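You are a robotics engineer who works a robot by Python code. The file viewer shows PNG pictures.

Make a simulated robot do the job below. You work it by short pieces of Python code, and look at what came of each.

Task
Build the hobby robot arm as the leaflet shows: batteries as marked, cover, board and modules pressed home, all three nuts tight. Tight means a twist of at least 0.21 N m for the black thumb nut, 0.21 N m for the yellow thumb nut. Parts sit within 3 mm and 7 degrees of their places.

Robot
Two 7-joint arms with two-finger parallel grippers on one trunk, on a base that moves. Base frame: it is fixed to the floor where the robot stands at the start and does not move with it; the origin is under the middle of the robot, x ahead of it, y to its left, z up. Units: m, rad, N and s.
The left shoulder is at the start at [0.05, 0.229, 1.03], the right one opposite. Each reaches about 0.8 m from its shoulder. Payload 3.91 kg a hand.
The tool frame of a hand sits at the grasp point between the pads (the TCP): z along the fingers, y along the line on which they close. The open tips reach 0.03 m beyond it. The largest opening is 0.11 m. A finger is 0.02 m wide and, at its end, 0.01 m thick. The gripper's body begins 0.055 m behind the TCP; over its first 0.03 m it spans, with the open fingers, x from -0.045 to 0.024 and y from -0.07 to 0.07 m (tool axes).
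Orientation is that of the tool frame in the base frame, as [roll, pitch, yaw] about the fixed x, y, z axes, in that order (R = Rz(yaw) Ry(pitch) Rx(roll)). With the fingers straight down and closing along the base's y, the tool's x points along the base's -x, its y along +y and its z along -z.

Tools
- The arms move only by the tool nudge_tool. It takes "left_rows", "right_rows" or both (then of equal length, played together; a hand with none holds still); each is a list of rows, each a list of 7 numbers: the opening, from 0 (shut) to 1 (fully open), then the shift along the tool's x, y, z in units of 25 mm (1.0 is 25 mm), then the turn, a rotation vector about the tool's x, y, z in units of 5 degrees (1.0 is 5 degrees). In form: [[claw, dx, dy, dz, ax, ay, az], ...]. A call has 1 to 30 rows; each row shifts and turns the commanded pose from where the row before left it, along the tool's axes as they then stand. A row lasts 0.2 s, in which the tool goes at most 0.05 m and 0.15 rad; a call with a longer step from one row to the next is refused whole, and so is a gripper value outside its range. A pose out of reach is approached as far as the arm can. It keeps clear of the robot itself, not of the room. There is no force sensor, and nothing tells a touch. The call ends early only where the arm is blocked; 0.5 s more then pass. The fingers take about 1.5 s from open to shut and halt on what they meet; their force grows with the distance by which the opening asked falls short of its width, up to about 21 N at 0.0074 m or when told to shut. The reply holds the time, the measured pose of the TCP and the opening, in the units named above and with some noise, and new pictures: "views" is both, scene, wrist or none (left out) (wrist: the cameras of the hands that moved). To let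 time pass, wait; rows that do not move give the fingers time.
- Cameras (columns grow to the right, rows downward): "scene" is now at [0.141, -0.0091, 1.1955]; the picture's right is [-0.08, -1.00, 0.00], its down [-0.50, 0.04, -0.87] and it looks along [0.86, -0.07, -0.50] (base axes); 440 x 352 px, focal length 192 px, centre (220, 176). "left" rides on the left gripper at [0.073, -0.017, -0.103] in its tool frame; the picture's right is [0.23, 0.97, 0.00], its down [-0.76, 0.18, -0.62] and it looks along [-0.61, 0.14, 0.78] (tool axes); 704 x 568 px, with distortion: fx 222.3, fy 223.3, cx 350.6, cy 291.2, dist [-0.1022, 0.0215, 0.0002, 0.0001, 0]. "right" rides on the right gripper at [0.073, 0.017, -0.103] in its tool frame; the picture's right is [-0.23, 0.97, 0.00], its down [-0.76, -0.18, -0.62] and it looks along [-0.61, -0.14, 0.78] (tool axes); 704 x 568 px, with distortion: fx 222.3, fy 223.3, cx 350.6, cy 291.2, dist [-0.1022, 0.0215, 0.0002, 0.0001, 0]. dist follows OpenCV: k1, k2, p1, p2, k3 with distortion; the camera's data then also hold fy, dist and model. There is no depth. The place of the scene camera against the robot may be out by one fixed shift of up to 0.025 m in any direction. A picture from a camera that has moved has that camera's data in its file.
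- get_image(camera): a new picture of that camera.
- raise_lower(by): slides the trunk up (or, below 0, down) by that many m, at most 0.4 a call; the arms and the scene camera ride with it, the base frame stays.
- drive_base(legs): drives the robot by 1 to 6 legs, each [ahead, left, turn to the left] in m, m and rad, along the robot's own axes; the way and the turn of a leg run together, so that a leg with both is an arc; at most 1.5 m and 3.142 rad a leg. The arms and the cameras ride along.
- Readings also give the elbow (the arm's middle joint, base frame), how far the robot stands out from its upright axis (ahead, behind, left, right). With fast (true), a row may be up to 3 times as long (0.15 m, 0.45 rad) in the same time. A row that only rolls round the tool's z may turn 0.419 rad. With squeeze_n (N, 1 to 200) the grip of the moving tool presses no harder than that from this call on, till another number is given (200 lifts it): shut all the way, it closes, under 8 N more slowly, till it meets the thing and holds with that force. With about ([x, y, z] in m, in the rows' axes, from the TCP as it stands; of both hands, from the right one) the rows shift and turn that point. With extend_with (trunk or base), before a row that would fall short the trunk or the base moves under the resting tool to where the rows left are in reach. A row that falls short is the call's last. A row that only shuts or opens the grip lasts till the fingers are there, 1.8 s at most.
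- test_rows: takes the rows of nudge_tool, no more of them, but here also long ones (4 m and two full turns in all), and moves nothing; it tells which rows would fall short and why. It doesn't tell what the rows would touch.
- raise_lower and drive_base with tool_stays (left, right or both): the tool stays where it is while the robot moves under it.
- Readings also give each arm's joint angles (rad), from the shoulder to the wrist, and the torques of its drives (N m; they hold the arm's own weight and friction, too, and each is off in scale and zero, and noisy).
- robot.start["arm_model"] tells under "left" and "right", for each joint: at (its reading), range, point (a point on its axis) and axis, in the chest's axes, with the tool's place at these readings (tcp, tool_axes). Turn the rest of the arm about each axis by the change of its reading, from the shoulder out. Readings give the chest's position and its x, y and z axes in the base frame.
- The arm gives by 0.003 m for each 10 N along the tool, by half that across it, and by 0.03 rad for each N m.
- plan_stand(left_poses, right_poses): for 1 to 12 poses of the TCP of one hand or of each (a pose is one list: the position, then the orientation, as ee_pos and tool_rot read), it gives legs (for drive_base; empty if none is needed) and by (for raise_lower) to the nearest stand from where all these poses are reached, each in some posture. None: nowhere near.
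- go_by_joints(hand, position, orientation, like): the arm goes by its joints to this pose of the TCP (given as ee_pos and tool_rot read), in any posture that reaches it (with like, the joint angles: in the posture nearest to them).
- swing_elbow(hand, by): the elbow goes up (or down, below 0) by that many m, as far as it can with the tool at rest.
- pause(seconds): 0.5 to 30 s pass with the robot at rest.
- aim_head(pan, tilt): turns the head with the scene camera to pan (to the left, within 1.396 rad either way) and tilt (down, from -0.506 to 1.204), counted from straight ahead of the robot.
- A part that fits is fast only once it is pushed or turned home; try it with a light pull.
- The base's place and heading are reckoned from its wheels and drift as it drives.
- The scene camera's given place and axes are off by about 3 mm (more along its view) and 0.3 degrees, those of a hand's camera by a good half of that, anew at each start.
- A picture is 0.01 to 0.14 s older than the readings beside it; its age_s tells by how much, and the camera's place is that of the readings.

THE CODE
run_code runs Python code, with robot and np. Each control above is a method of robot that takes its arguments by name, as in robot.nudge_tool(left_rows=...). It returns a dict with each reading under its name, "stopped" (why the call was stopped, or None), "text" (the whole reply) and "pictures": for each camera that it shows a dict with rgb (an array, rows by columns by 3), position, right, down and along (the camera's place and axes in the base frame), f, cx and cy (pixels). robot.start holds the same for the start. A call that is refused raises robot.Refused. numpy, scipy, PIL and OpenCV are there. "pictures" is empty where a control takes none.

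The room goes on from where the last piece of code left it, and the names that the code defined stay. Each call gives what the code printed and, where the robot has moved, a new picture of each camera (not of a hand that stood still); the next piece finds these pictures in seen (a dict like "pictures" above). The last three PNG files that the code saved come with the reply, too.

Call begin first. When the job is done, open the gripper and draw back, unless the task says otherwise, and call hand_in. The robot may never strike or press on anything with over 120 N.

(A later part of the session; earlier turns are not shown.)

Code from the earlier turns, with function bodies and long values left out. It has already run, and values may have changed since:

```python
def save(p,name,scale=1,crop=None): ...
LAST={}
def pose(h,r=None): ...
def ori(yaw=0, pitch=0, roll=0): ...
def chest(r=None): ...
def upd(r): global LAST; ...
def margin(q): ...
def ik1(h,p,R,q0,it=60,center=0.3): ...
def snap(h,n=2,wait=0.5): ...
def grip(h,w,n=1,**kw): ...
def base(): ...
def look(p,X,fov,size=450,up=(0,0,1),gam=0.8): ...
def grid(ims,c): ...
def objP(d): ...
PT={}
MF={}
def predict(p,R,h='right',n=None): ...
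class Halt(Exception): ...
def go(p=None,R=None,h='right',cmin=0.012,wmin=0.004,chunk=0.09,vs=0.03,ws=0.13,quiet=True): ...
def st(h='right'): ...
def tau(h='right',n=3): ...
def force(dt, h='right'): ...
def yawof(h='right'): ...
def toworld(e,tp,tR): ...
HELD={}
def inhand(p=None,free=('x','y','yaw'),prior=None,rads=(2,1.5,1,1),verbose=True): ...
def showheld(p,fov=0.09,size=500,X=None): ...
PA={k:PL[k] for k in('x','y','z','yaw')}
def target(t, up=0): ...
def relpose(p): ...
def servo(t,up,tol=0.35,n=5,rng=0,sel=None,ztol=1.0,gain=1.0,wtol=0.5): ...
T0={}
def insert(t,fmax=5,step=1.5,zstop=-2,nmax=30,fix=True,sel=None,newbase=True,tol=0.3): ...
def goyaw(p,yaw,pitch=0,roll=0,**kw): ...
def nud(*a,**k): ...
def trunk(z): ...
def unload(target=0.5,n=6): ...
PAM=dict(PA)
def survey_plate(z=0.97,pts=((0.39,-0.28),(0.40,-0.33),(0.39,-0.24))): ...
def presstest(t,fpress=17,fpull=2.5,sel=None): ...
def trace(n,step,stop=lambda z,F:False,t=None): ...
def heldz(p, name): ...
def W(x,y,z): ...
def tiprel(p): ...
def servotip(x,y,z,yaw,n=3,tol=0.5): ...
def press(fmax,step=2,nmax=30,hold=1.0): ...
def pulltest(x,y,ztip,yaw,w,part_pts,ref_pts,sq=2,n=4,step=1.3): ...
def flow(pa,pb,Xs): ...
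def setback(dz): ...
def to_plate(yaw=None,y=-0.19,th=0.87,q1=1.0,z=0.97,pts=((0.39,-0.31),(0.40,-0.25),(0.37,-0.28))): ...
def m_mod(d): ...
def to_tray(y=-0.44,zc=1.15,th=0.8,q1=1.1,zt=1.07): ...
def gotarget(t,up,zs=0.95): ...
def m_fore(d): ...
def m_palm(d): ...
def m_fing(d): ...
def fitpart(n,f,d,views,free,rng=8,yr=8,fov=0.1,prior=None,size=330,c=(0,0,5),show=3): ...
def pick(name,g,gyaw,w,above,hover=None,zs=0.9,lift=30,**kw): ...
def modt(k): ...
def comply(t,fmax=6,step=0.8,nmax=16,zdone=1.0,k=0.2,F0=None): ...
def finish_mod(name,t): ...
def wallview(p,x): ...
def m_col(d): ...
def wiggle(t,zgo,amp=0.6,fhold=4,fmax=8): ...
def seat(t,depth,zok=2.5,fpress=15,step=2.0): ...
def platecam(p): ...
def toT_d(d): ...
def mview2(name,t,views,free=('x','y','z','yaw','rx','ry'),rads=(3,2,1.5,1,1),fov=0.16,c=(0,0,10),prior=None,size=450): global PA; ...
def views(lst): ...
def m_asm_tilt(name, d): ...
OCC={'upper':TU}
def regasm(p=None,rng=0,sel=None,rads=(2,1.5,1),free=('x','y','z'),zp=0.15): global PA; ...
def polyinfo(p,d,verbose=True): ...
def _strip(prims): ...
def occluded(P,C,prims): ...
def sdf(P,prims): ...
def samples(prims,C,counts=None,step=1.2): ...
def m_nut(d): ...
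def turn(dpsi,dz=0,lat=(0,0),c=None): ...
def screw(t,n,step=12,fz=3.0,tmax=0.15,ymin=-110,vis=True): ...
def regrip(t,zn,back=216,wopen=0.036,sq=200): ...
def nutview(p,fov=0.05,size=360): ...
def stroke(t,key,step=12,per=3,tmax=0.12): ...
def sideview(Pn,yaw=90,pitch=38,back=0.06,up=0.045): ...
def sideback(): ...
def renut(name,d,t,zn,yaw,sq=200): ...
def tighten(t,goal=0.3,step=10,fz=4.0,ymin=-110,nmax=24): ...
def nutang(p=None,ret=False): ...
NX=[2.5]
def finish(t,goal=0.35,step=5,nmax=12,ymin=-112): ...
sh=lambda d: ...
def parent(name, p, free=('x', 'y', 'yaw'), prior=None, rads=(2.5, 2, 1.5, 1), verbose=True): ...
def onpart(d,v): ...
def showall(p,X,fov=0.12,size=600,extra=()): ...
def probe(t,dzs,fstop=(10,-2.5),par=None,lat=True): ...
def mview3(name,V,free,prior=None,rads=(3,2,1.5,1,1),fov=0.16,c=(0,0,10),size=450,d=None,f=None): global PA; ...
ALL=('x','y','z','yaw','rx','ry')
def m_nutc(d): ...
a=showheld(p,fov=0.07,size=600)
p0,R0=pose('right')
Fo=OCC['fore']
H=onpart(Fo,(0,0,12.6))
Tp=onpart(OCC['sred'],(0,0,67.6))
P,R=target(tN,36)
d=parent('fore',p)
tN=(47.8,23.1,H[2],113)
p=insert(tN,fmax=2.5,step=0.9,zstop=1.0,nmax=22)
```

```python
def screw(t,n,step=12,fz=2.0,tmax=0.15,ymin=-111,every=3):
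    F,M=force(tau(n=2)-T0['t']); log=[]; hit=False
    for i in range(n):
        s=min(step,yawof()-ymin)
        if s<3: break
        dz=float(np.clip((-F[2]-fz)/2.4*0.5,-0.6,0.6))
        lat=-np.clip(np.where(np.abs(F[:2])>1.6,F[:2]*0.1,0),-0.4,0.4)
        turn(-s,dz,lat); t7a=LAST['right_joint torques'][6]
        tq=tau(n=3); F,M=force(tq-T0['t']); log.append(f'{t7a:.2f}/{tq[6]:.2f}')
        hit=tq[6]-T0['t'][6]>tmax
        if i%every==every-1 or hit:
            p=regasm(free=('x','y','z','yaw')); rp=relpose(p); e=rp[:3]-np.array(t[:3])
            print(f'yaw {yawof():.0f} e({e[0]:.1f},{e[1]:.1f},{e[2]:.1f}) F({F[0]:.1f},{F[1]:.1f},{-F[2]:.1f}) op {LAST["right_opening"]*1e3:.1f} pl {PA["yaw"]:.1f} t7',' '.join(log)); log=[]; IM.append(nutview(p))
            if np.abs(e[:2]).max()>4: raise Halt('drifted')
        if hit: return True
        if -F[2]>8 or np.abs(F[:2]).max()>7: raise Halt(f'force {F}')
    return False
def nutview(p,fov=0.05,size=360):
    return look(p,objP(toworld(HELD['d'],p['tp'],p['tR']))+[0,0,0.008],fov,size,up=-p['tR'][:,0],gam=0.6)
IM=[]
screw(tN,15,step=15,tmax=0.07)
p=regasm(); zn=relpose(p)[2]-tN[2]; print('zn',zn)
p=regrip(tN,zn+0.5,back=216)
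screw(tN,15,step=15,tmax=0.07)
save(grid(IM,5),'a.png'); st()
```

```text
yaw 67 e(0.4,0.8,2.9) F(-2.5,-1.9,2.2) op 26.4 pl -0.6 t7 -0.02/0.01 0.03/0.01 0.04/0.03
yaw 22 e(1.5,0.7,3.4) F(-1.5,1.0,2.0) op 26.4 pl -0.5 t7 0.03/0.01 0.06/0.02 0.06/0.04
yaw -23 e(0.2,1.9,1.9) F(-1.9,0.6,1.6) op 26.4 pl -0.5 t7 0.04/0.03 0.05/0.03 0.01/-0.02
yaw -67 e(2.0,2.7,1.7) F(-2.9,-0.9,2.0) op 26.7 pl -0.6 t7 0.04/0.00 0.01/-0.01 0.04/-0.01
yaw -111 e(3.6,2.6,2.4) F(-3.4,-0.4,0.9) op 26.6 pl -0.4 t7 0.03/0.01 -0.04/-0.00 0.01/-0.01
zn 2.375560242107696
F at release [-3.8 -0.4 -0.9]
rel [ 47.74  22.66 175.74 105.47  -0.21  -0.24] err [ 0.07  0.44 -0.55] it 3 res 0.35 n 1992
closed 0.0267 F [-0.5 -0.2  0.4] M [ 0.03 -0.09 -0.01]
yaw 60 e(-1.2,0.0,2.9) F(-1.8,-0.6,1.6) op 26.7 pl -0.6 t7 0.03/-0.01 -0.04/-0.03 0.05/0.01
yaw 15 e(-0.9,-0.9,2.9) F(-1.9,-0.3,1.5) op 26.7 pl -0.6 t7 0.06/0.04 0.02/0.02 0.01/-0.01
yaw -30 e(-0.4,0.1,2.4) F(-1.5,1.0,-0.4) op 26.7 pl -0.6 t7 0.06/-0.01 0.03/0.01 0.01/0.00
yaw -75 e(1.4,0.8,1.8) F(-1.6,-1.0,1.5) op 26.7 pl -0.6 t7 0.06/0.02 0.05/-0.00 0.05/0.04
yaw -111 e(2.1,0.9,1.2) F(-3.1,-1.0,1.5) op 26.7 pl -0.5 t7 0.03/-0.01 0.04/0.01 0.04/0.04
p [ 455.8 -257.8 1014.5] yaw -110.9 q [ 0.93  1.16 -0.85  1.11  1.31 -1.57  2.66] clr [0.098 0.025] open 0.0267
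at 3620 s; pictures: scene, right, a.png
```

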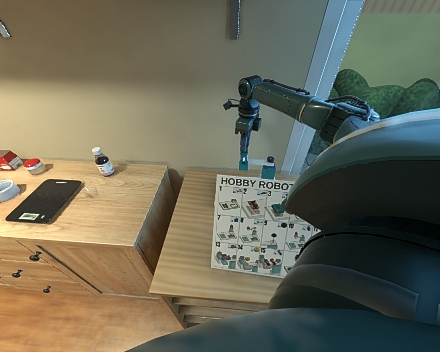

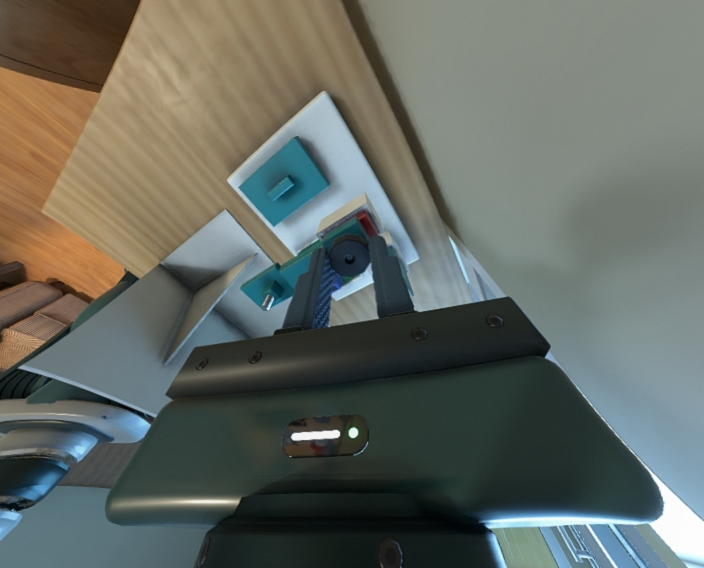

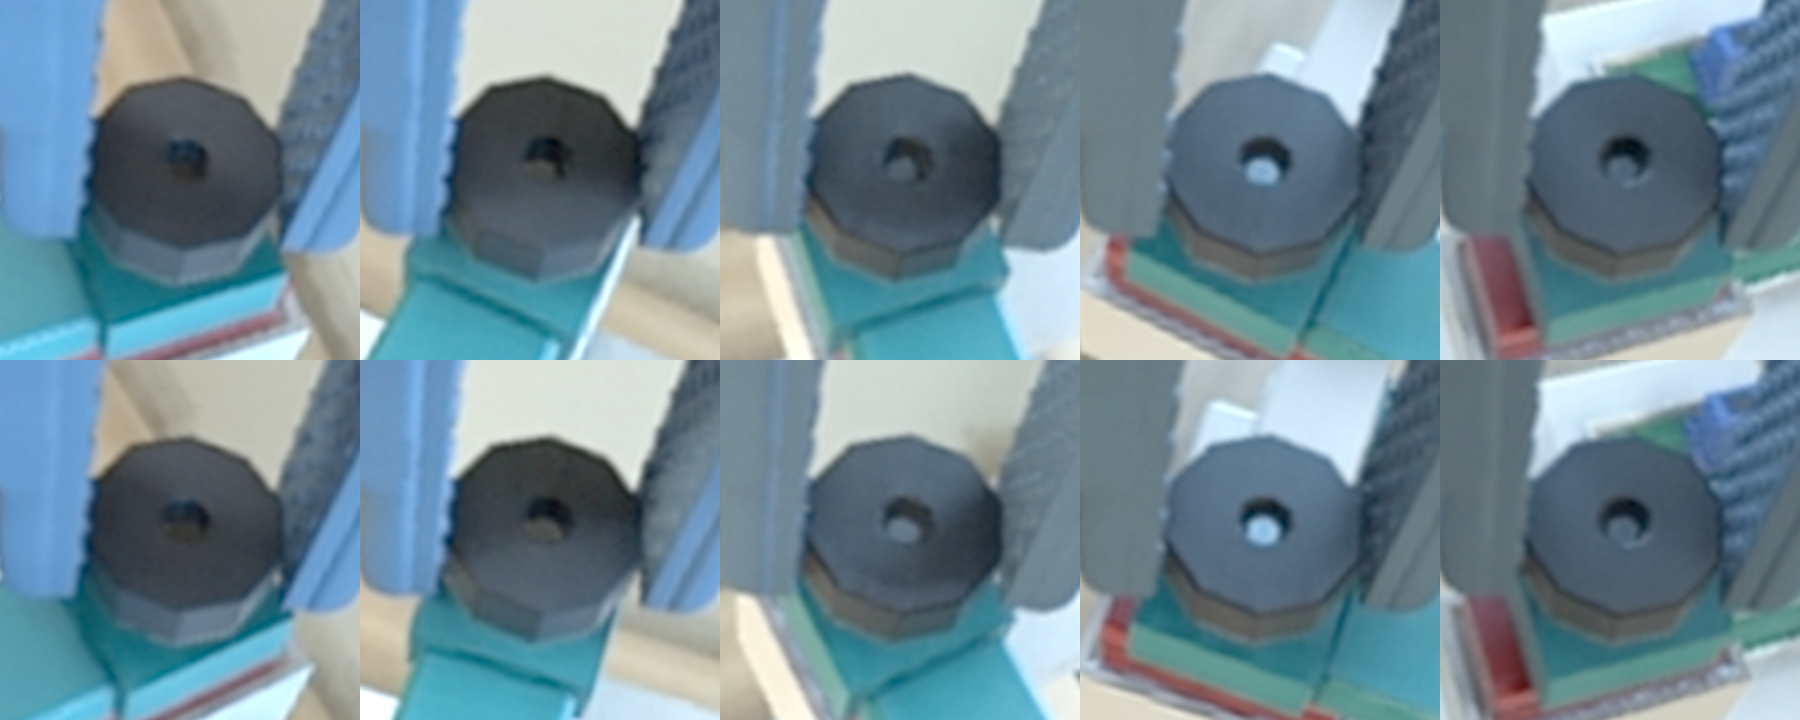

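```python
def screw(t,n,step=12,fz=1.8,tmax=0.15,ymin=-111,every=3):
    F,M=force(tau(n=2)-T0['t']); log=[]; hit=False; e=np.zeros(3)
    for i in range(n):
        s=min(step,yawof()-ymin)
        if s<3: break
        dz=float(np.clip((-F[2]-fz)/2.4*0.5,-0.6,0.6))
        lat=-np.clip(np.sign(e[:2])*np.maximum(np.abs(e[:2])-0.4,0)*0.6,-0.7,0.7)
        turn(-s,dz,lat); t7a=LAST['right_joint torques'][6]
        p=regasm(free=('x','y','z','yaw')); rp=relpose(p); e=rp[:3]-np.array(t[:3])
        tq=tau(n=3); F,M=force(tq-T0['t']); log.append(f'{t7a:.2f}/{tq[6]:.2f}')
        hit=tq[6]-T0['t'][6]>tmax and t7a>0.09
        if i%every==every-1 or hit:
            print(f'yaw {yawof():.0f} e({e[0]:.1f},{e[1]:.1f},{e[2]:.1f}) F({F[0]:.1f},{F[1]:.1f},{-F[2]:.1f}) op {LAST["right_opening"]*1e3:.1f} pl {PA["yaw"]:.1f} t7',' '.join(log)); log=[]; IM.append(nutview(p))
        if np.abs(e[:2]).max()>4: raise Halt('drifted')
        if hit: return True
        if -F[2]>8 or np.abs(F[:2]).max()>7: raise Halt(f'force {F}')
    return False
IM=[]; zn=2.4
for k in range(3):
    p=regrip(tN,zn,back=216); zn-=0.45
    if screw(tN,15,step=15,tmax=0.06): break
save(grid(IM,5),'a.png'); st()
```

```text
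F at release [-3.8 -1.3 -1.5]
rel [ 47.92  23.43 174.89 105.37   0.05  -0.14] err [-0.12 -0.33 -0.17] it 3 res 0.34 n 2020
closed 0.0272 F [ 0.1 -0.3 -0.1] M [ 0.05 -0.    0.01]
yaw 60 e(-0.2,1.0,2.3) F(-2.0,-1.1,1.5) op 27.2 pl -0.7 t7 0.03/-0.02 0.04/0.01 0.04/-0.01
yaw 15 e(-0.7,-0.5,2.0) F(-2.1,-0.6,-0.2) op 27.2 pl -0.6 t7 -0.04/-0.02 0.02/-0.01 0.05/-0.03
yaw -30 e(-0.5,0.7,1.5) F(-1.1,2.5,-0.6) op 27.1 pl -0.5 t7 0.04/-0.00 0.05/0.01 0.01/0.00
yaw -75 e(0.3,0.7,0.6) F(-2.3,-0.3,0.3) op 27.1 pl -0.6 t7 0.03/-0.02 -0.03/-0.02 0.05/-0.01
yaw -111 e(0.6,0.4,0.6) F(-2.9,-1.0,1.8) op 27.1 pl -0.5 t7 0.04/0.00 -0.03/0.01 0.04/-0.01
F at release [-3.5 -1.4 -1.6]
rel [ 47.99  23.07 174.89 105.26   0.33   0.21] err [-0.19  0.04 -0.63] it 3 res 0.36 n 2005
closed 0.0258 F [-0.  -0.1  0.1] M [ 0.03 -0.   -0.  ]
yaw 60 e(-1.6,0.2,0.9) F(-0.7,-1.9,2.4) op 25.2 pl -0.7 t7 0.03/-0.02 0.02/0.01 0.02/0.01
yaw 14 e(-0.7,0.3,1.0) F(-0.1,1.6,1.6) op 25.2 pl -0.6 t7 0.02/-0.01 0.05/-0.02 0.06/-0.01
yaw -30 e(0.6,-0.3,0.7) F(-0.3,2.7,0.3) op 25.2 pl -0.4 t7 0.04/0.02 0.01/0.00 0.02/0.02
yaw -76 e(-0.1,1.1,-0.3) F(-1.8,1.2,0.9) op 25.1 pl -0.6 t7 0.05/0.00 -0.05/0.03 0.04/-0.02
yaw -111 e(0.6,0.5,-0.5) F(-2.5,0.3,1.6) op 25.1 pl -0.5 t7 0.07/-0.01 0.06/-0.02 0.03/0.01
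F at release [-2.1  0.3 -1.5]
rel [ 47.67  22.54 173.17 105.42  -0.29   0.15] err [0.13 0.56 0.64] it 3 res 0.36 n 1955
closed 0.0258 F [-0.2 -0.   0.3] M [-0.   -0.04 -0.01]
yaw 60 e(-1.0,-0.5,0.5) F(-1.2,0.3,-0.1) op 25.8 pl -0.5 t7 0.04/-0.02 0.05/-0.02 0.05/-0.01
yaw 15 e(-0.7,-0.8,-0.6) F(-0.6,-0.1,1.8) op 25.7 pl -0.7 t7 0.03/-0.01 0.02/-0.02 0.06/-0.01
yaw -30 e(-1.0,1.2,-0.6) F(-1.6,-1.0,1.2) op 25.9 pl -0.4 t7 0.04/-0.01 0.03/-0.02 0.04/-0.03
yaw -75 e(0.5,0.8,-0.1) F(-2.7,-2.7,1.5) op 25.9 pl -0.7 t7 0.04/-0.01 0.03/-0.01 0.01/0.02
yaw -111 e(0.7,0.2,-0.7) F(-3.2,-2.7,1.4) op 25.9 pl -0.5 t7 0.01/0.00 0.04/0.01 0.04/0.01
p [ 452.8 -259.  1011.5] yaw -111.1 q [ 0.92  1.17 -0.86  1.13  1.31 -1.56  2.68] clr [0.101 0.027] open 0.0259
at 3788 s; pictures: scene, a.png
```

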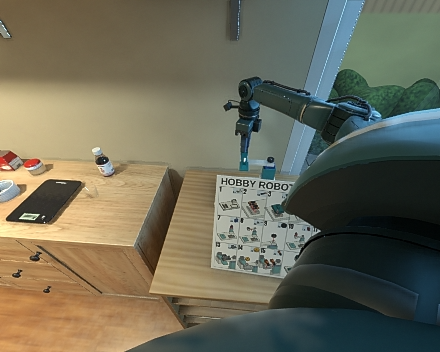

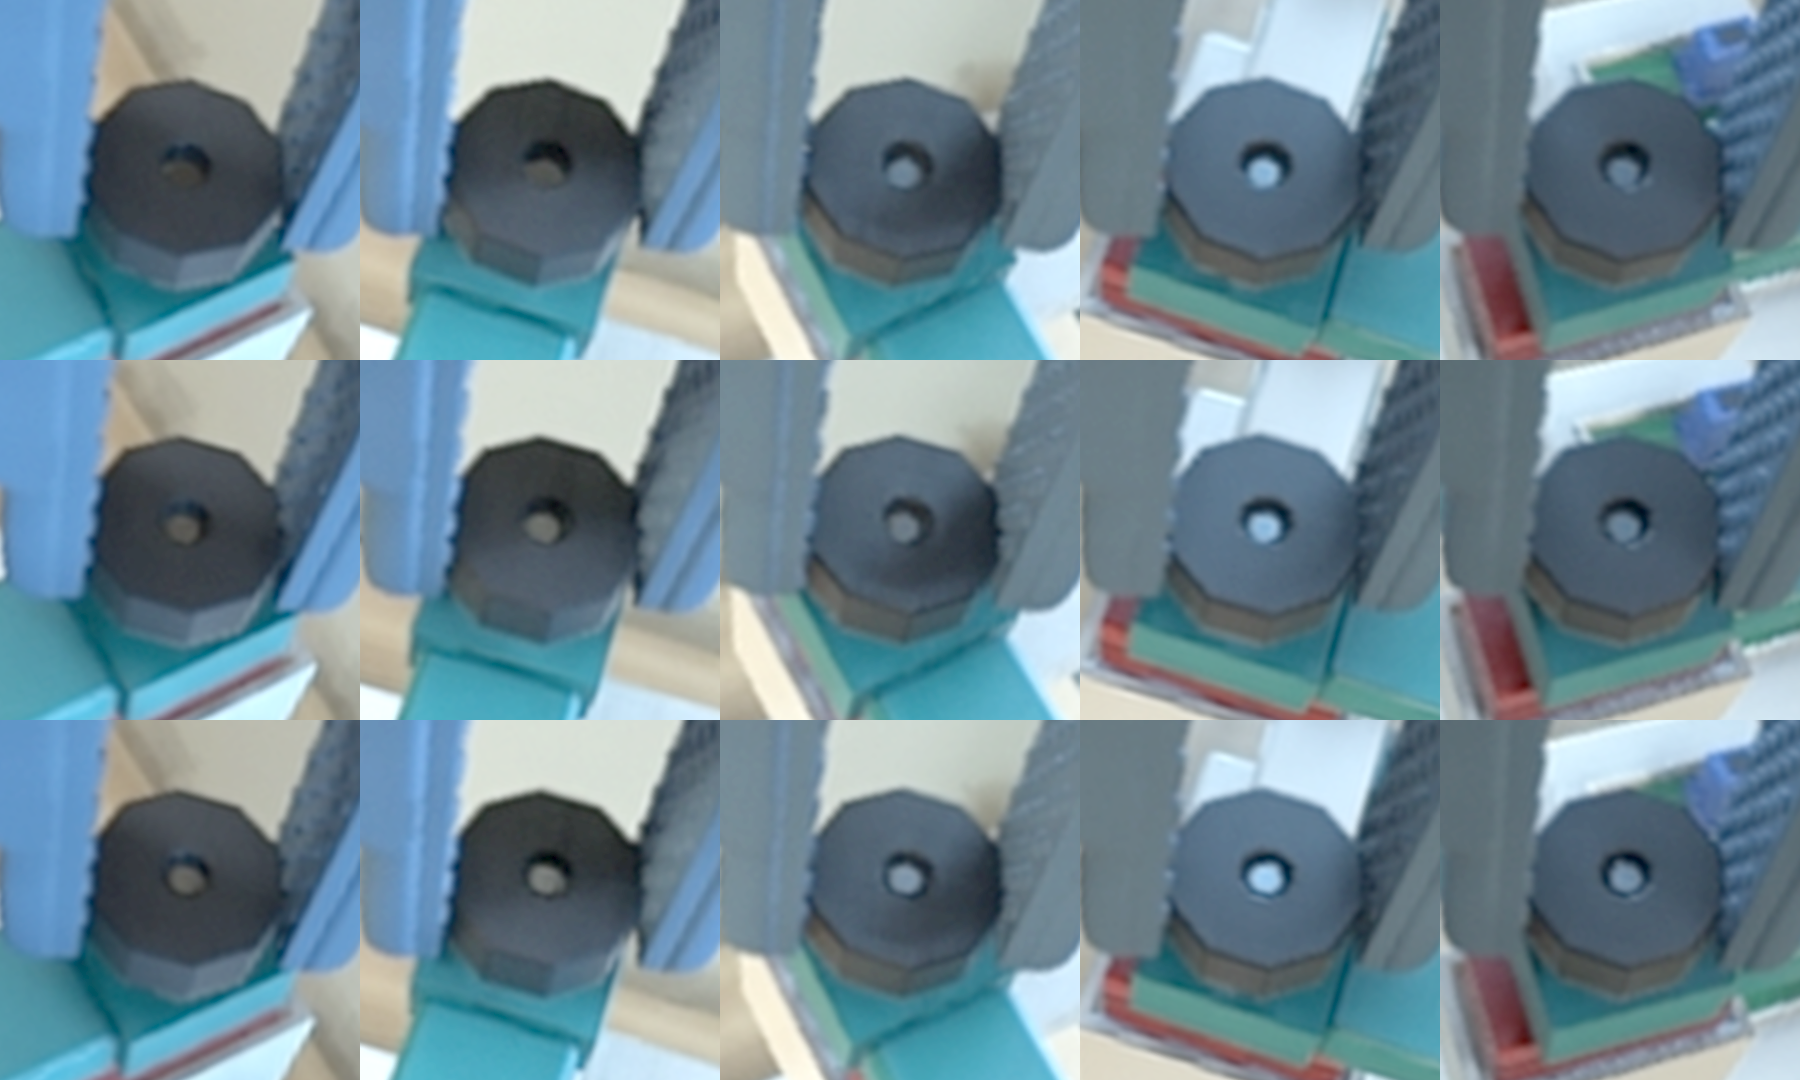

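```python
IM=[]
p=regrip(tN,0.4,back=232)
hit=screw(tN,16,step=15,tmax=0.05)
if not hit:
    p=regrip(tN,0.0,back=225)
    hit=screw(tN,20,step=12,tmax=0.06)
print(hit); save(grid(IM,5),'a.png'); st()
```

```text
F at release [-2.8 -2.6 -1.4]
rel [ 47.77  23.08 172.67 121.11  -0.06   0.22] err [0.03 0.02 0.04] it 2 res 0.32 n 2189
closed 0.025 F [-0.1  0.   0.1] M [ 0.01 -0.03 -0.01]
yaw 76 e(0.3,0.4,0.4) F(-2.9,-1.7,1.0) op 25.0 pl -0.7 t7 0.04/-0.01 -0.05/-0.01 -0.02/0.01
yaw 31 e(-0.9,-0.2,-0.4) F(-2.4,0.9,1.3) op 25.0 pl -0.6 t7 0.04/-0.01 -0.05/-0.03 0.03/-0.00
yaw -14 e(-0.7,-0.4,-0.1) F(-2.9,1.6,-0.1) op 25.0 pl -0.5 t7 0.03/0.01 0.01/0.02 0.05/0.01
yaw -59 e(-0.5,0.5,-1.4) F(-2.6,1.5,0.2) op 25.0 pl -0.5 t7 -0.03/-0.00 0.01/0.01 0.03/0.02
yaw -104 e(0.4,0.9,-1.3) F(-4.2,-0.9,1.4) op 25.0 pl -0.4 t7 0.05/0.00 0.03/-0.02 0.06/0.00
F at release [-3.1 -1.1 -1.3]
rel [ 48.11  22.72 172.31 114.26   0.1   -0.26] err [-0.31  0.39  0.  ] it 2 res 0.31 n 2126
closed 0.0249 F [-0.3  0.3 -0.1] M [-0.03 -0.09 -0.  ]
yaw 78 e(-0.6,-0.0,0.4) F(-2.0,-1.2,2.3) op 24.9 pl -0.7 t7 -0.03/0.00 0.06/0.02 0.08/0.03
yaw 42 e(-0.3,-0.3,0.4) F(-2.1,-0.1,2.5) op 25.3 pl -0.6 t7 0.08/0.03 0.01/0.05 0.12/0.05
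yaw 18 e(-1.3,-0.3,-0.1) F(-2.4,0.0,2.4) op 25.3 pl -0.5 t7 0.09/0.05 0.14/0.08
True
p [ 452.9 -257.2 1012.6] yaw 17.8 q [ 0.99  1.18 -0.97  1.13  1.35 -1.54  0.44] clr [0.107 0.042] open 0.0253
at 3888 s; pictures: scene, right, a.png
```

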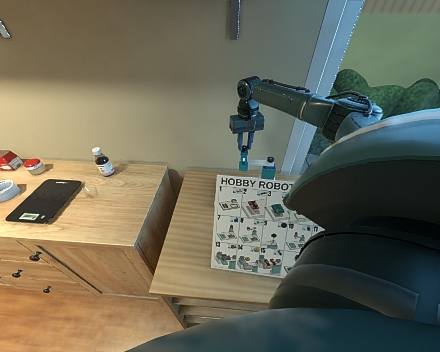

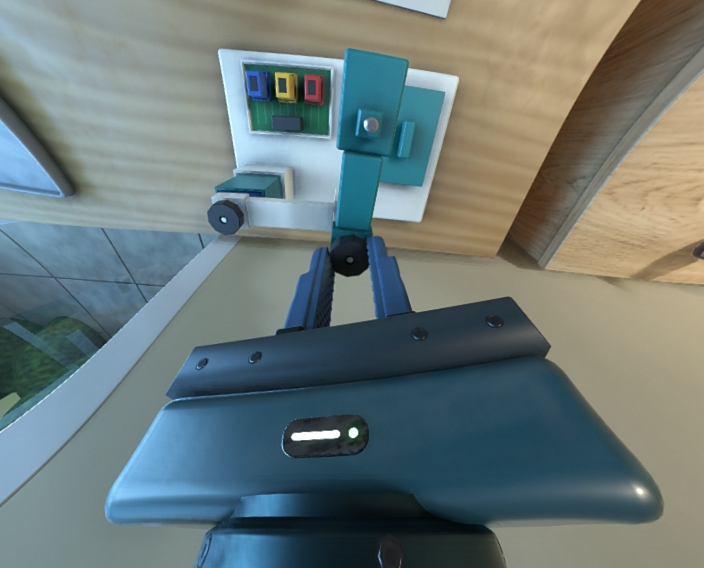

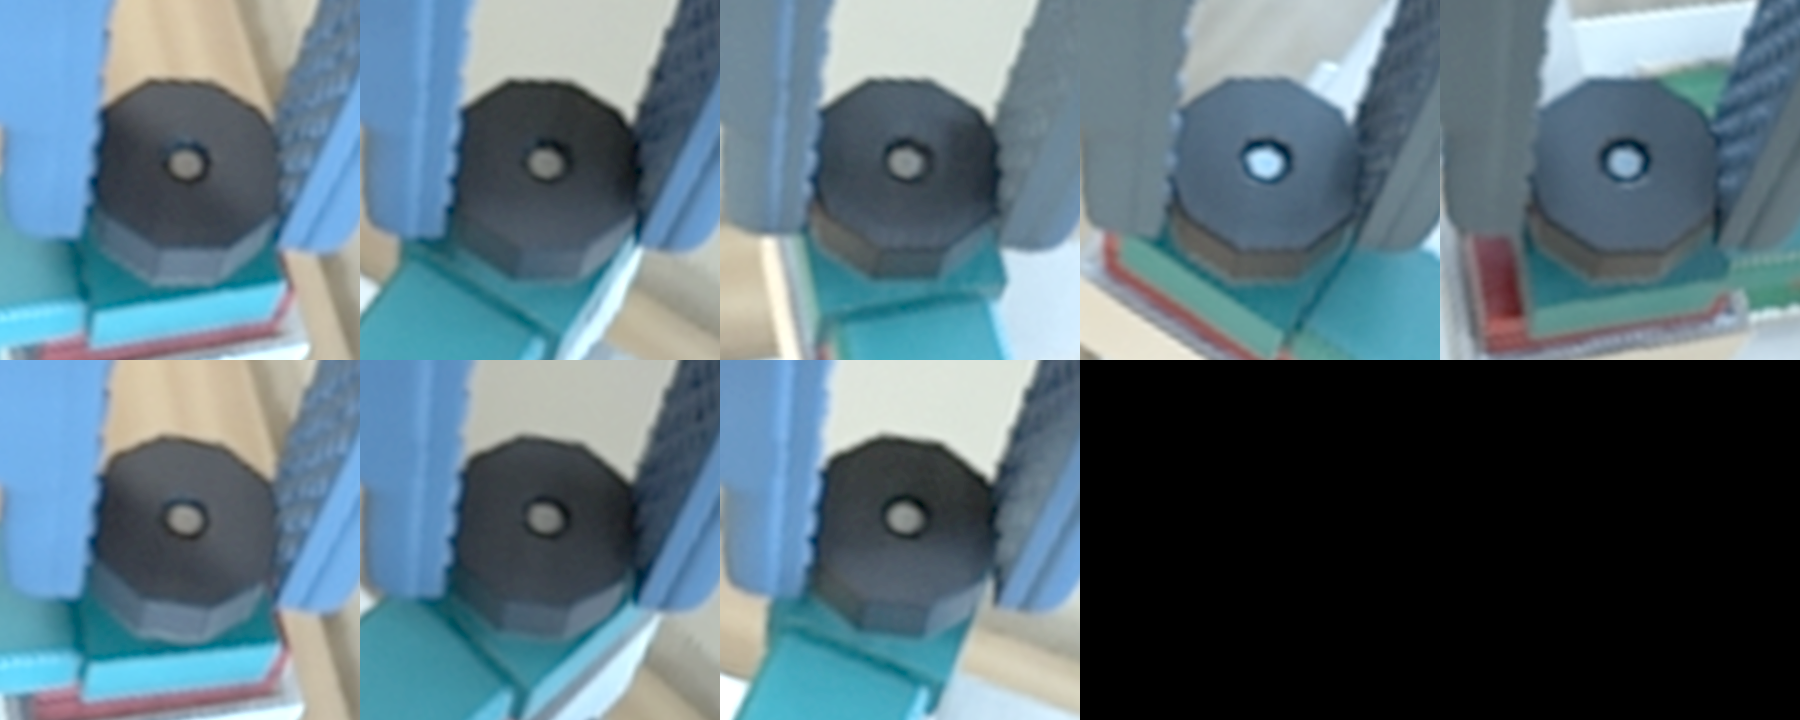

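```python
def finish(t,goal=0.355,step=7,nmax=24,ymin=-114,par=None):
    hist=[]; NX[0]=HELD['d']['x']; s,a,d=nutang(); print('start slip',round(s,1),'op',LAST['right_opening'],'t7',round(tau(n=3)[6],3)); s0=s; e=np.zeros(3); F=np.zeros(3)
    for i in range(nmax):
        if yawof()-step<ymin: print('end of stroke'); return False
        lat=-np.clip(np.sign(e[:2])*np.maximum(np.abs(e[:2])-0.8,0)*0.5,-0.5,0.5); dz=float(np.clip((-F[2]-1.0)*0.12,-0.3,0.3))
        turn(-step,dz,lat); t7=LAST['right_joint torques'][6]; hist.append(t7); F,M=force(np.array(LAST['right_joint torques'])-T0['t'])
        p=snap('right',wait=0); s,a,d=nutang(p); regasm(p,free=('x','y','z','yaw')); e=relpose(p)[:3]-np.array(t[:3]); ps=''
        if par:
            try: dp=parent(par,p,verbose=False,rads=(4,3,2,1.5),prior=dict(x=2,y=2,yaw=3)); OCC[par].update(x=dp['x'],y=dp['y'],yaw=dp['yaw']); ps=f" {par} yaw {dp['yaw']:.1f}"
            except Exception: pass
        print(f'yaw {yawof():.1f} t7 {t7:.2f} op {LAST["right_opening"]*1e3:.1f} slip {s:.1f} e({e[0]:.1f},{e[1]:.1f},{e[2]:.1f}) F({F[0]:.1f},{F[1]:.1f},{-F[2]:.1f}) plate {PA["yaw"]:.2f}'+ps)
        if len(hist)>=3 and np.mean(hist[-3:])>=goal: return True
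        if LAST['right_opening']>0.0262 or abs(PA['yaw']-PAM['yaw'])>1.5 or np.abs(e[:2]).max()>4: print('slip or plate turned'); return None
r=finish(tN,par='fore'); print(r,tau(n=3)[6])
p=snap('right'); save(nutview(p,0.08,600),'a.png')
```

```text
start slip 13.1 op 0.0253 t7 0.06
yaw 11.1 t7 0.14 op 25.3 slip 13.7 e(-1.3,0.0,-0.1) F(-3.6,-0.1,2.1) plate -0.63 fore yaw -2.4
yaw 4.1 t7 0.18 op 25.3 slip 13.2 e(-1.2,-0.0,-0.4) F(-1.9,1.8,2.3) plate -0.67 fore yaw -2.8
yaw -2.7 t7 0.18 op 25.3 slip 12.5 e(-1.2,0.1,-0.6) F(-4.1,0.2,2.3) plate -0.46 fore yaw -3.1
yaw -9.8 t7 0.20 op 25.3 slip 15.6 e(-0.4,0.5,-0.9) F(-4.1,-0.7,2.0) plate -0.54 fore yaw -3.5
yaw -16.8 t7 0.21 op 25.3 slip 5.4 e(-0.5,0.4,-0.2) F(-3.3,0.1,0.7) plate -0.54 fore yaw -4.1
yaw -23.9 t7 0.14 op 25.3 slip 14.8 e(-0.6,0.3,-0.1) F(-1.4,0.8,0.4) plate -0.46 fore yaw -4.9
yaw -30.7 t7 0.23 op 25.3 slip 5.3 e(-0.6,1.0,-0.7) F(-1.2,1.2,-0.2) plate -0.52 fore yaw -5.3
yaw -37.9 t7 0.28 op 25.4 slip 5.7 e(-0.6,1.1,-0.8) F(-2.8,0.7,1.0) plate -0.60 fore yaw -5.5
yaw -44.6 t7 0.25 op 25.4 slip 13.4 e(-0.2,1.5,-0.7) F(-3.3,1.1,-0.7) plate -0.59 fore yaw -5.7
yaw -51.9 t7 0.25 op 25.4 slip 15.0 e(-0.5,1.4,0.0) F(-5.6,-1.4,0.0) plate -0.36 fore yaw -6.0
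yaw -58.6 t7 0.30 op 25.4 slip 16.9 e(-0.6,1.5,-0.8) F(-7.3,-1.8,1.4) plate -0.54 fore yaw -5.9
yaw -65.6 t7 0.34 op 25.4 slip 15.8 e(-0.7,1.8,-0.5) F(-8.7,-2.3,-0.4) plate -0.58 fore yaw -5.9
yaw -72.5 t7 0.36 op 25.4 slip 17.5 e(-0.7,1.1,0.3) F(-7.3,-3.1,1.8) plate -0.54 fore yaw -6.2
yaw -79.5 t7 0.34 op 25.4 slip 16.4 e(-0.0,0.8,0.7) F(-6.7,-2.7,1.8) plate -0.49 fore yaw -6.5
yaw -86.7 t7 0.40 op 25.4 slip 1.0 e(0.3,1.3,0.9) F(-7.0,-3.2,2.0) plate -0.62 fore yaw -6.7
True 0.32666666666666666
at 3901 s; pictures: scene, right, a.png
```

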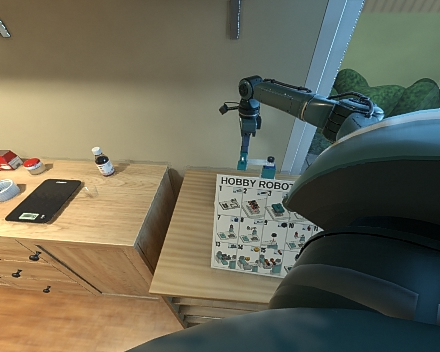

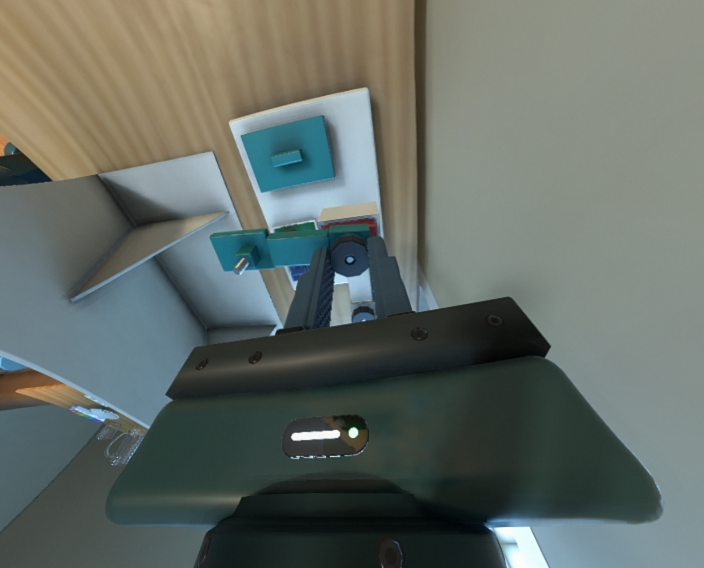

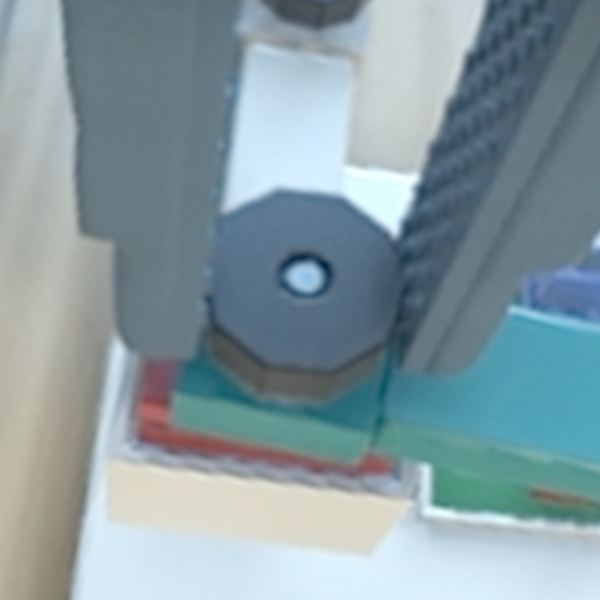

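```python
turn(1.5,0,(0.7,0.2)); print(tau(n=3)[6],np.round(force(tau(n=3)-T0['t'])[0],1))
NUTD2=dict(HELD['d'])
print('F at release',np.round(unload(),1)); grip('right',0.038); upd(robot.pause(seconds=0.5)); HELD.clear(); nud((0,0,50),vs=0.006)
MF['nutB']=m_nutc; OCC['nutB']=dict(x=48,y=23.5,z=172.0,yaw=0,r=13.95,ri=3.1,h=10,c=4,rc=9.7)
VP=[(W(30,-10,265),-50),(W(20,20,260),0),(W(20,10,260),50),(W(15,10,260),90)]
V=views(VP)
ims=mview3('fore',V,ALL,c=(-40,0,10),fov=0.17,rads=(6,5,4,3,2,1.5,1,1))
ims2=mview3('upper',V,ALL,c=(0,60,15),fov=0.18,rads=(4,3,2,1.5,1,1))
ims3=mview3('sred',V,ALL,c=(0,0,35),fov=0.11,prior=dict(x=1,y=1,z=1,yaw=2,rx=1.5,ry=1.5))
save(grid(ims+ims3,4),'a.png')
```

```text
-0.07666666666666667 [-2.6 -1.3 -1.6]
F at release [-2.1 -1.3 -1.7]
fore on plate: x=47.97(0.09) y=22.25(0.11) z=158.61(0.26) yaw=-4.97(0.07) rx=-2.43(0.27) ry=0.68(0.19) n 1738 res 0.36
upper on plate: x=44.67(0.13) y=-83.89(0.12) z=113.45(0.34) yaw=-1.97(0.09) rx=-1.99(0.28) ry=-6.30(0.39) n 1402 res 0.26
sred on plate: x=47.85(0.51) y=21.07(0.76) z=117.13(0.87) yaw=87.30(1.01) rx=0.01(0.89) ry=2.59(1.13) n 41 res 0.12
at 3916 s; pictures: scene, right, a.png
```

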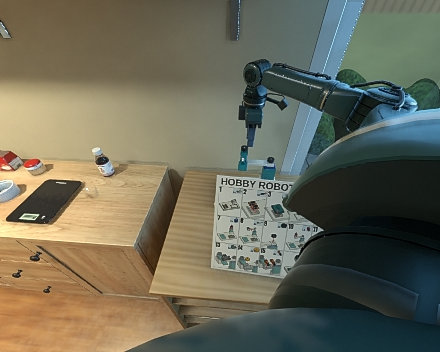

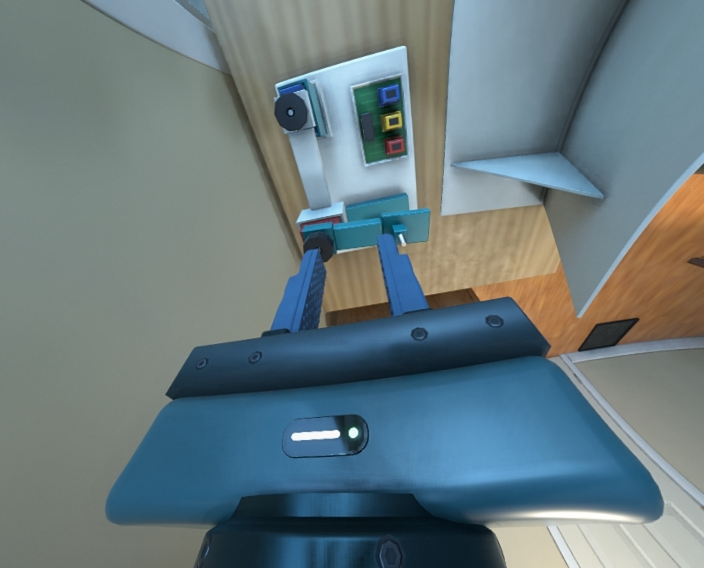

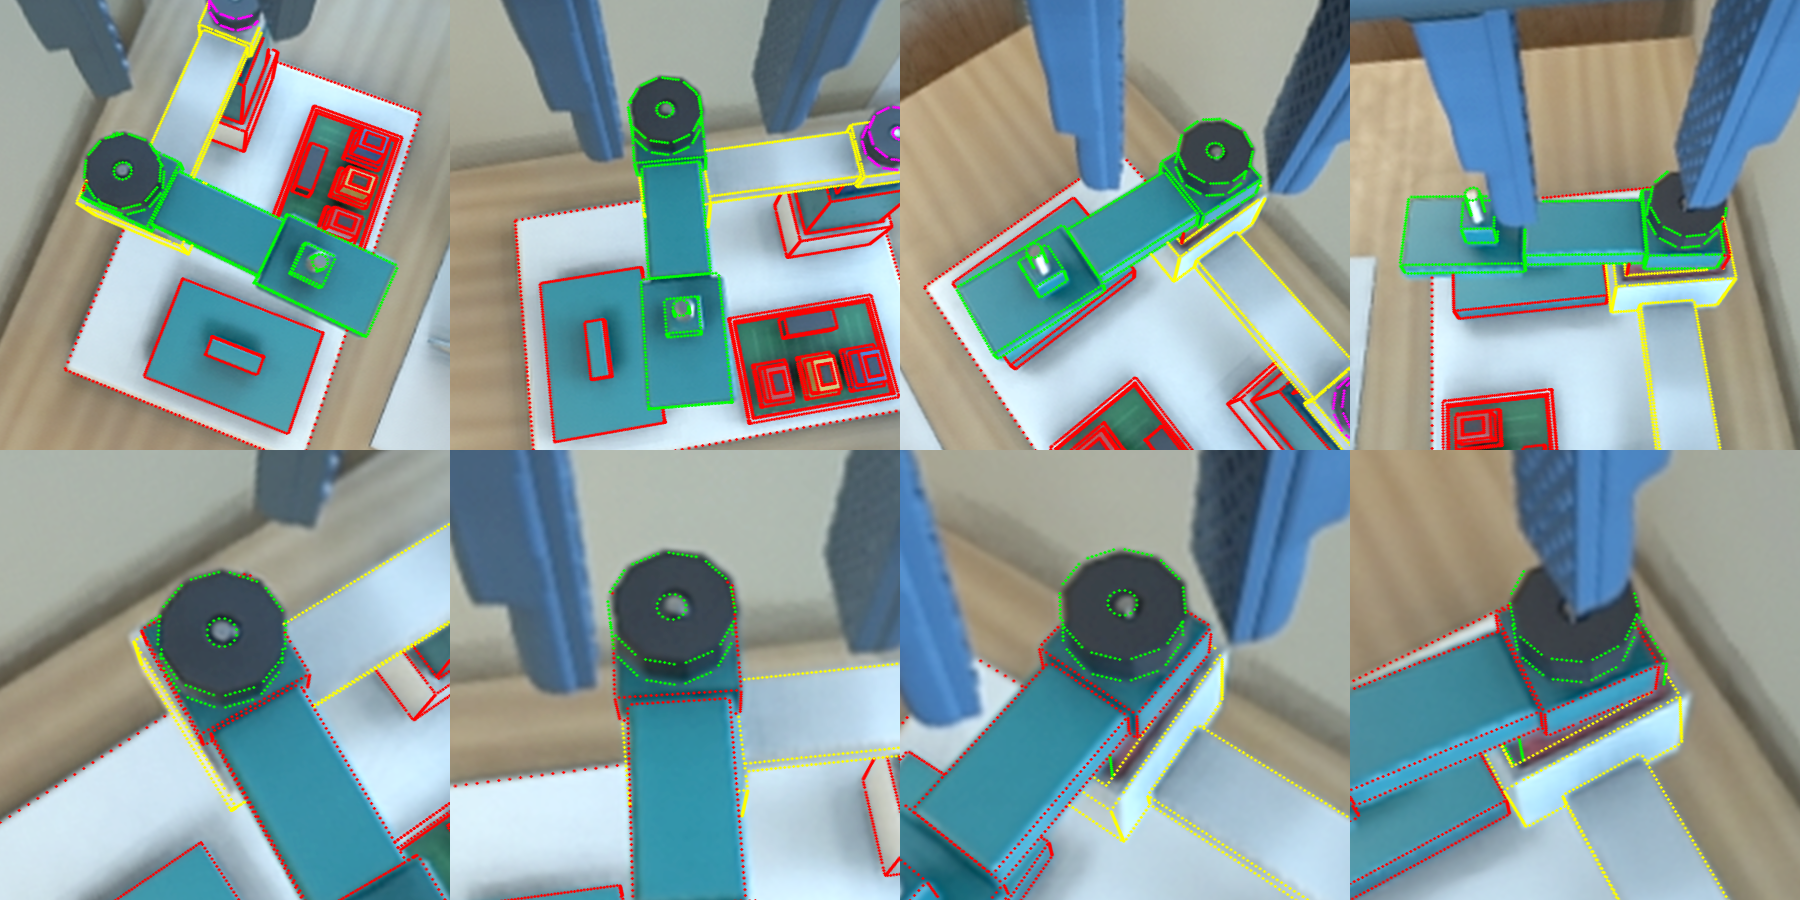

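```python
OCC['upper'].update(x=44.6,y=-83.7,z=112.8,yaw=-1.9,rx=-1.3,ry=0.4)
ims2=mview3('upper',V,ALL,c=(0,60,15),fov=0.18,rads=(2,1.5,1,1),prior=dict(ry=0.7))
p0,R0=pose('right'); go([p0[0],p0[1],1.10],R0); goyaw([0.42,-0.32,1.11],40)
to_tray(th=0.75,zt=1.11)
print(sh(PT['palm'])); print(sh(PT['nuty'])); print(sh(PT['fA']))
```

```text
upper on plate: x=44.73(0.13) y=-83.81(0.11) z=112.67(0.30) yaw=-1.80(0.09) rx=-1.87(0.24) ry=0.71(0.31) n 1520 res 0.22
base [-0.2736 -0.4411  0.7456] chest z 1.2773
{'x': 368.55, 'y': -974.54, 'z': 783.3, 'yaw': 58.38, 'w': 28.07, 'i': 12.06, 'h': 13.37, 'c1': 35.34, 'cw': 52.27, 'ch': 13.72, 'qx': 26.74, 'qy': 18.09, 'q': 7.59, 'qh': 15.89}
{'x': 444.89, 'y': -973.62, 'z': 783.3, 'yaw': 0.0, 'r': 14.26, 'ri': 3.1, 'h': 9.94}
{'x': 463.07, 'y': -928.26, 'z': 783.3, 'yaw': -67.47, 'w': 15.79, 'i': 8.19, 'h': 12.41, 'p0': 29.87, 'p1': 45.5, 'bw': 10.19, 'bh': 12.43, 'pw': 10.97, 'ph': 11.98}
at 3927 s; pictures: scene, right, left
```

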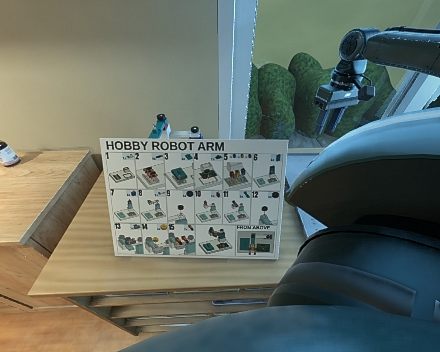

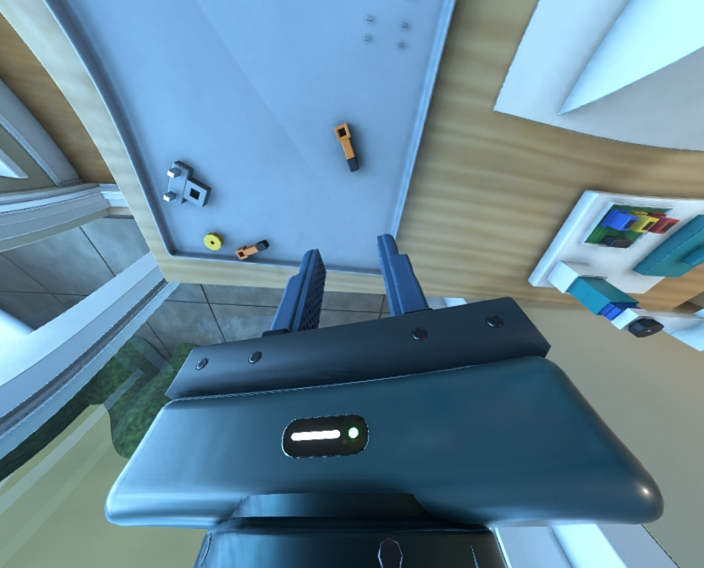

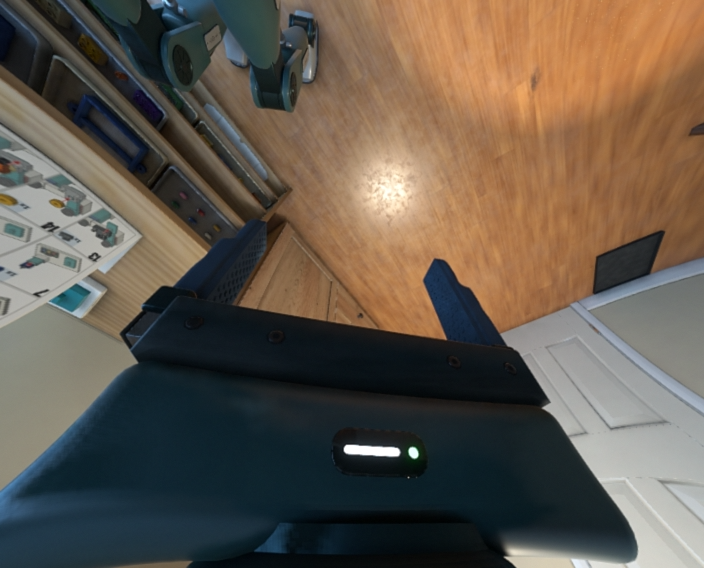

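```python
c,C=chest(); print(c,base())
def reach(P,R,dz=0):
    c,C=chest(); c=c+[0,0,dz]; q=np.array([0.9,1.6,-1.5,1.0,2.0,-1.1,0.3])
    for i in range(6): q,e=ik1('right',C.T@(np.array(P)-c),C.T@R,q,it=10,center=0)
    return round(e*1e3,1),round(margin(q),2),np.round(q,2)
for nm,P,yws in (('palm',(0.363,-0.984,0.816),(-32,58)),('nuty',(0.445,-0.974,0.819),(-37,)),('fA',(0.463,-0.928,0.816),(-67,23))):
    for yw in yws:
        for pt in (0,10,20,30):
            for dz in (0,):
                print(nm,yw,pt,dz,reach(P,ori(yw,pt),dz))
for dz in (-0.1,-0.05,0.05): print(dz,reach((0.363,-0.984,0.816),ori(-32,0),dz))
```

```text
[-0.2736 -0.4417  1.1505] [-0.2736 -0.4417  0.7454]
palm -32 0 0 (np.float64(95.0), 0.0, array([ 0.61,  1.49, -1.93,  0.35,  2.86, -1.17, -0.14]))
palm -32 10 0 (np.float64(0.0), 0.18, array([ 0.84,  1.64, -2.02,  0.67,  2.68, -0.84, -0.04]))
palm -32 20 0 (np.float64(0.0), 0.43, array([ 0.89,  1.77, -1.98,  0.94,  2.43, -0.54,  0.13]))
palm -32 30 0 (np.float64(0.0), 0.6, array([ 0.83,  1.83, -1.97,  1.12,  2.18, -0.25,  0.41]))
palm 58 0 0 (np.float64(13.6), 0.0, array([ 0.4 ,  1.35, -1.97,  0.07,  2.86, -1.29, -1.79]))
palm 58 10 0 (np.float64(18.2), 0.01, array([ 0.07,  1.33, -0.26,  0.04,  1.92, -1.37, -1.82]))
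palm 58 20 0 (np.float64(33.6), 0.0, array([-0.03,  1.31, -0.35,  0.03,  2.28, -1.42, -1.9 ]))
palm 58 30 0 (np.float64(40.6), 0.01, array([-0.7 ,  1.34, -0.11,  0.28,  2.85, -1.32, -1.91]))
nuty -37 0 0 (np.float64(75.3), 0.25, array([ 0.32,  1.33, -0.14,  0.28,  1.32, -1.41,  0.11]))
nuty -37 10 0 (np.float64(77.0), 0.0, array([ 0.68,  1.3 , -2.26,  0.11,  2.86, -1.08, -0.1 ]))
nuty -37 20 0 (np.float64(2.7), 0.09, array([ 0.64,  1.32, -1.78,  0.12,  2.66, -0.91,  0.03]))
nuty -37 30 0 (np.float64(0.0), 0.59, array([ 0.76,  1.56, -1.8 ,  0.67,  2.27, -0.5 ,  0.38]))
fA -67 0 0 (np.float64(68.2), 0.27, array([ 0.49,  1.27, -0.11,  0.31,  1.1 , -1.46,  0.69]))
fA -67 10 0 (np.float64(73.2), 0.02, array([ 1.21,  1.34, -2.54,  0.41,  2.69, -0.97,  0.68]))
fA -67 20 0 (np.float64(5.0), 0.01, array([ 0.86,  1.19, -1.56,  0.05,  1.98, -1.03,  0.78]))
fA -67 30 0 (np.float64(0.0), 0.53, array([ 0.82,  1.4 , -1.53,  0.57,  1.57, -0.87,  1.25]))
fA 23 0 0 (np.float64(67.6), 0.27, array([ 0.49,  1.27, -0.08,  0.3 ,  1.08, -1.46, -0.89]))
fA 23 10 0 (np.float64(46.8), 0.01, array([ 0.72,  1.25, -0.26,  0.05,  1.23, -1.29, -1.05]))
fA 23 20 0 (np.float64(55.1), 0.0, array([ 0.71,  1.33, -2.04,  0.15,  2.86, -1.06, -1.26]))
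fA 23 30 0 (np.float64(24.9), 0.21, array([ 0.02,  1.3 , -0.11,  0.25,  2.09, -1.04, -1.17]))
-0.1 (np.float64(0.0), 0.38, array([ 0.87,  1.67, -1.59,  0.42,  2.26, -1.36, -0.02]))
-0.05 (np.float64(0.0), 0.08, array([ 0.71,  1.5 , -1.93,  0.22,  2.78, -1.31, -0.14]))
0.05 (np.float64(119.5), 0.0, array([ 0.57,  1.49, -1.93,  0.5 ,  2.86, -1.  , -0.12]))
at 3927 s; pictures: none, as the robot has not moved
```

```python
goyaw([0.33,-0.80,1.03],-20); trunk(1.09); st(); grip('right',0.07)
V=[]
for P,yw,pt in (((0.36,-0.90,0.92),-40,25),((0.41,-0.90,0.91),-15,28),((0.40,-0.92,0.90),-65,28),((0.34,-0.94,0.90),-30,22)):
    goyaw(P,yw,pt); V.append(snap('right')); st()
ims=fitpart('palm',MF['palm'],PT['palm'],V,['yaw'],rng=12,yr=6,fov=0.11,c=(-10,0,10),size=400)
d=dict(sh(PT['nuty']),c=4.0,rc=9.7,r=13.95,h=10)
ims+=fitpart('nuty',m_nutc,d,V,['yaw','c','h','r'],rng=14,yr=18,fov=0.08,c=(0,0,8),size=400,prior=dict(c=3,h=1,r=0.5))
ims+=fitpart('fA',MF['fA'],PT['fA'],V,['yaw'],rng=12,yr=6,fov=0.1,c=(-20,0,5),size=400)
save(grid(ims,3),'a.png')
```

```text
p [ 328.8 -800.4  968.4] yaw -20.2 q [ 1.06  2.05 -1.14  1.51  1.8  -1.55  0.61] clr [0.138 0.165] open 0.038
p [ 360.2 -897.8  920.6] yaw -39.7 q [ 1.07  2.14 -1.43  1.54  1.48 -1.02  0.97] clr [0.197 0.142] open 0.0706
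p [ 410.3 -900.7  908.6] yaw -15.4 q [ 1.18  2.04 -1.5   1.32  1.64 -0.88  0.36] clr [0.195 0.111] open 0.0706
p [ 399.7 -920.2  899.9] yaw -64.5 q [ 0.98  1.91 -1.36  1.26  1.37 -1.16  1.37] clr [0.182 0.091] open 0.0706
p [ 340.4 -939.4  900.8] yaw -30.4 q [ 1.17  2.18 -1.56  1.43  1.64 -0.96  0.58] clr [0.204 0.166] open 0.0706
palm: x=363.26(0.41) y=-978.92(0.44) yaw=58.01(0.12) n 1984 res 0.19
nuty: x=437.72(0.51) y=-974.98(0.52) yaw=-13.35(2.06) c=4.42(0.31) h=9.64(0.24) r=14.05(0.09) n 532 res 0.17
fA: x=459.08(0.54) y=-933.21(0.50) yaw=-67.89(0.19) n 792 res 0.2
at 3940 s; pictures: scene, right, left, a.png
```

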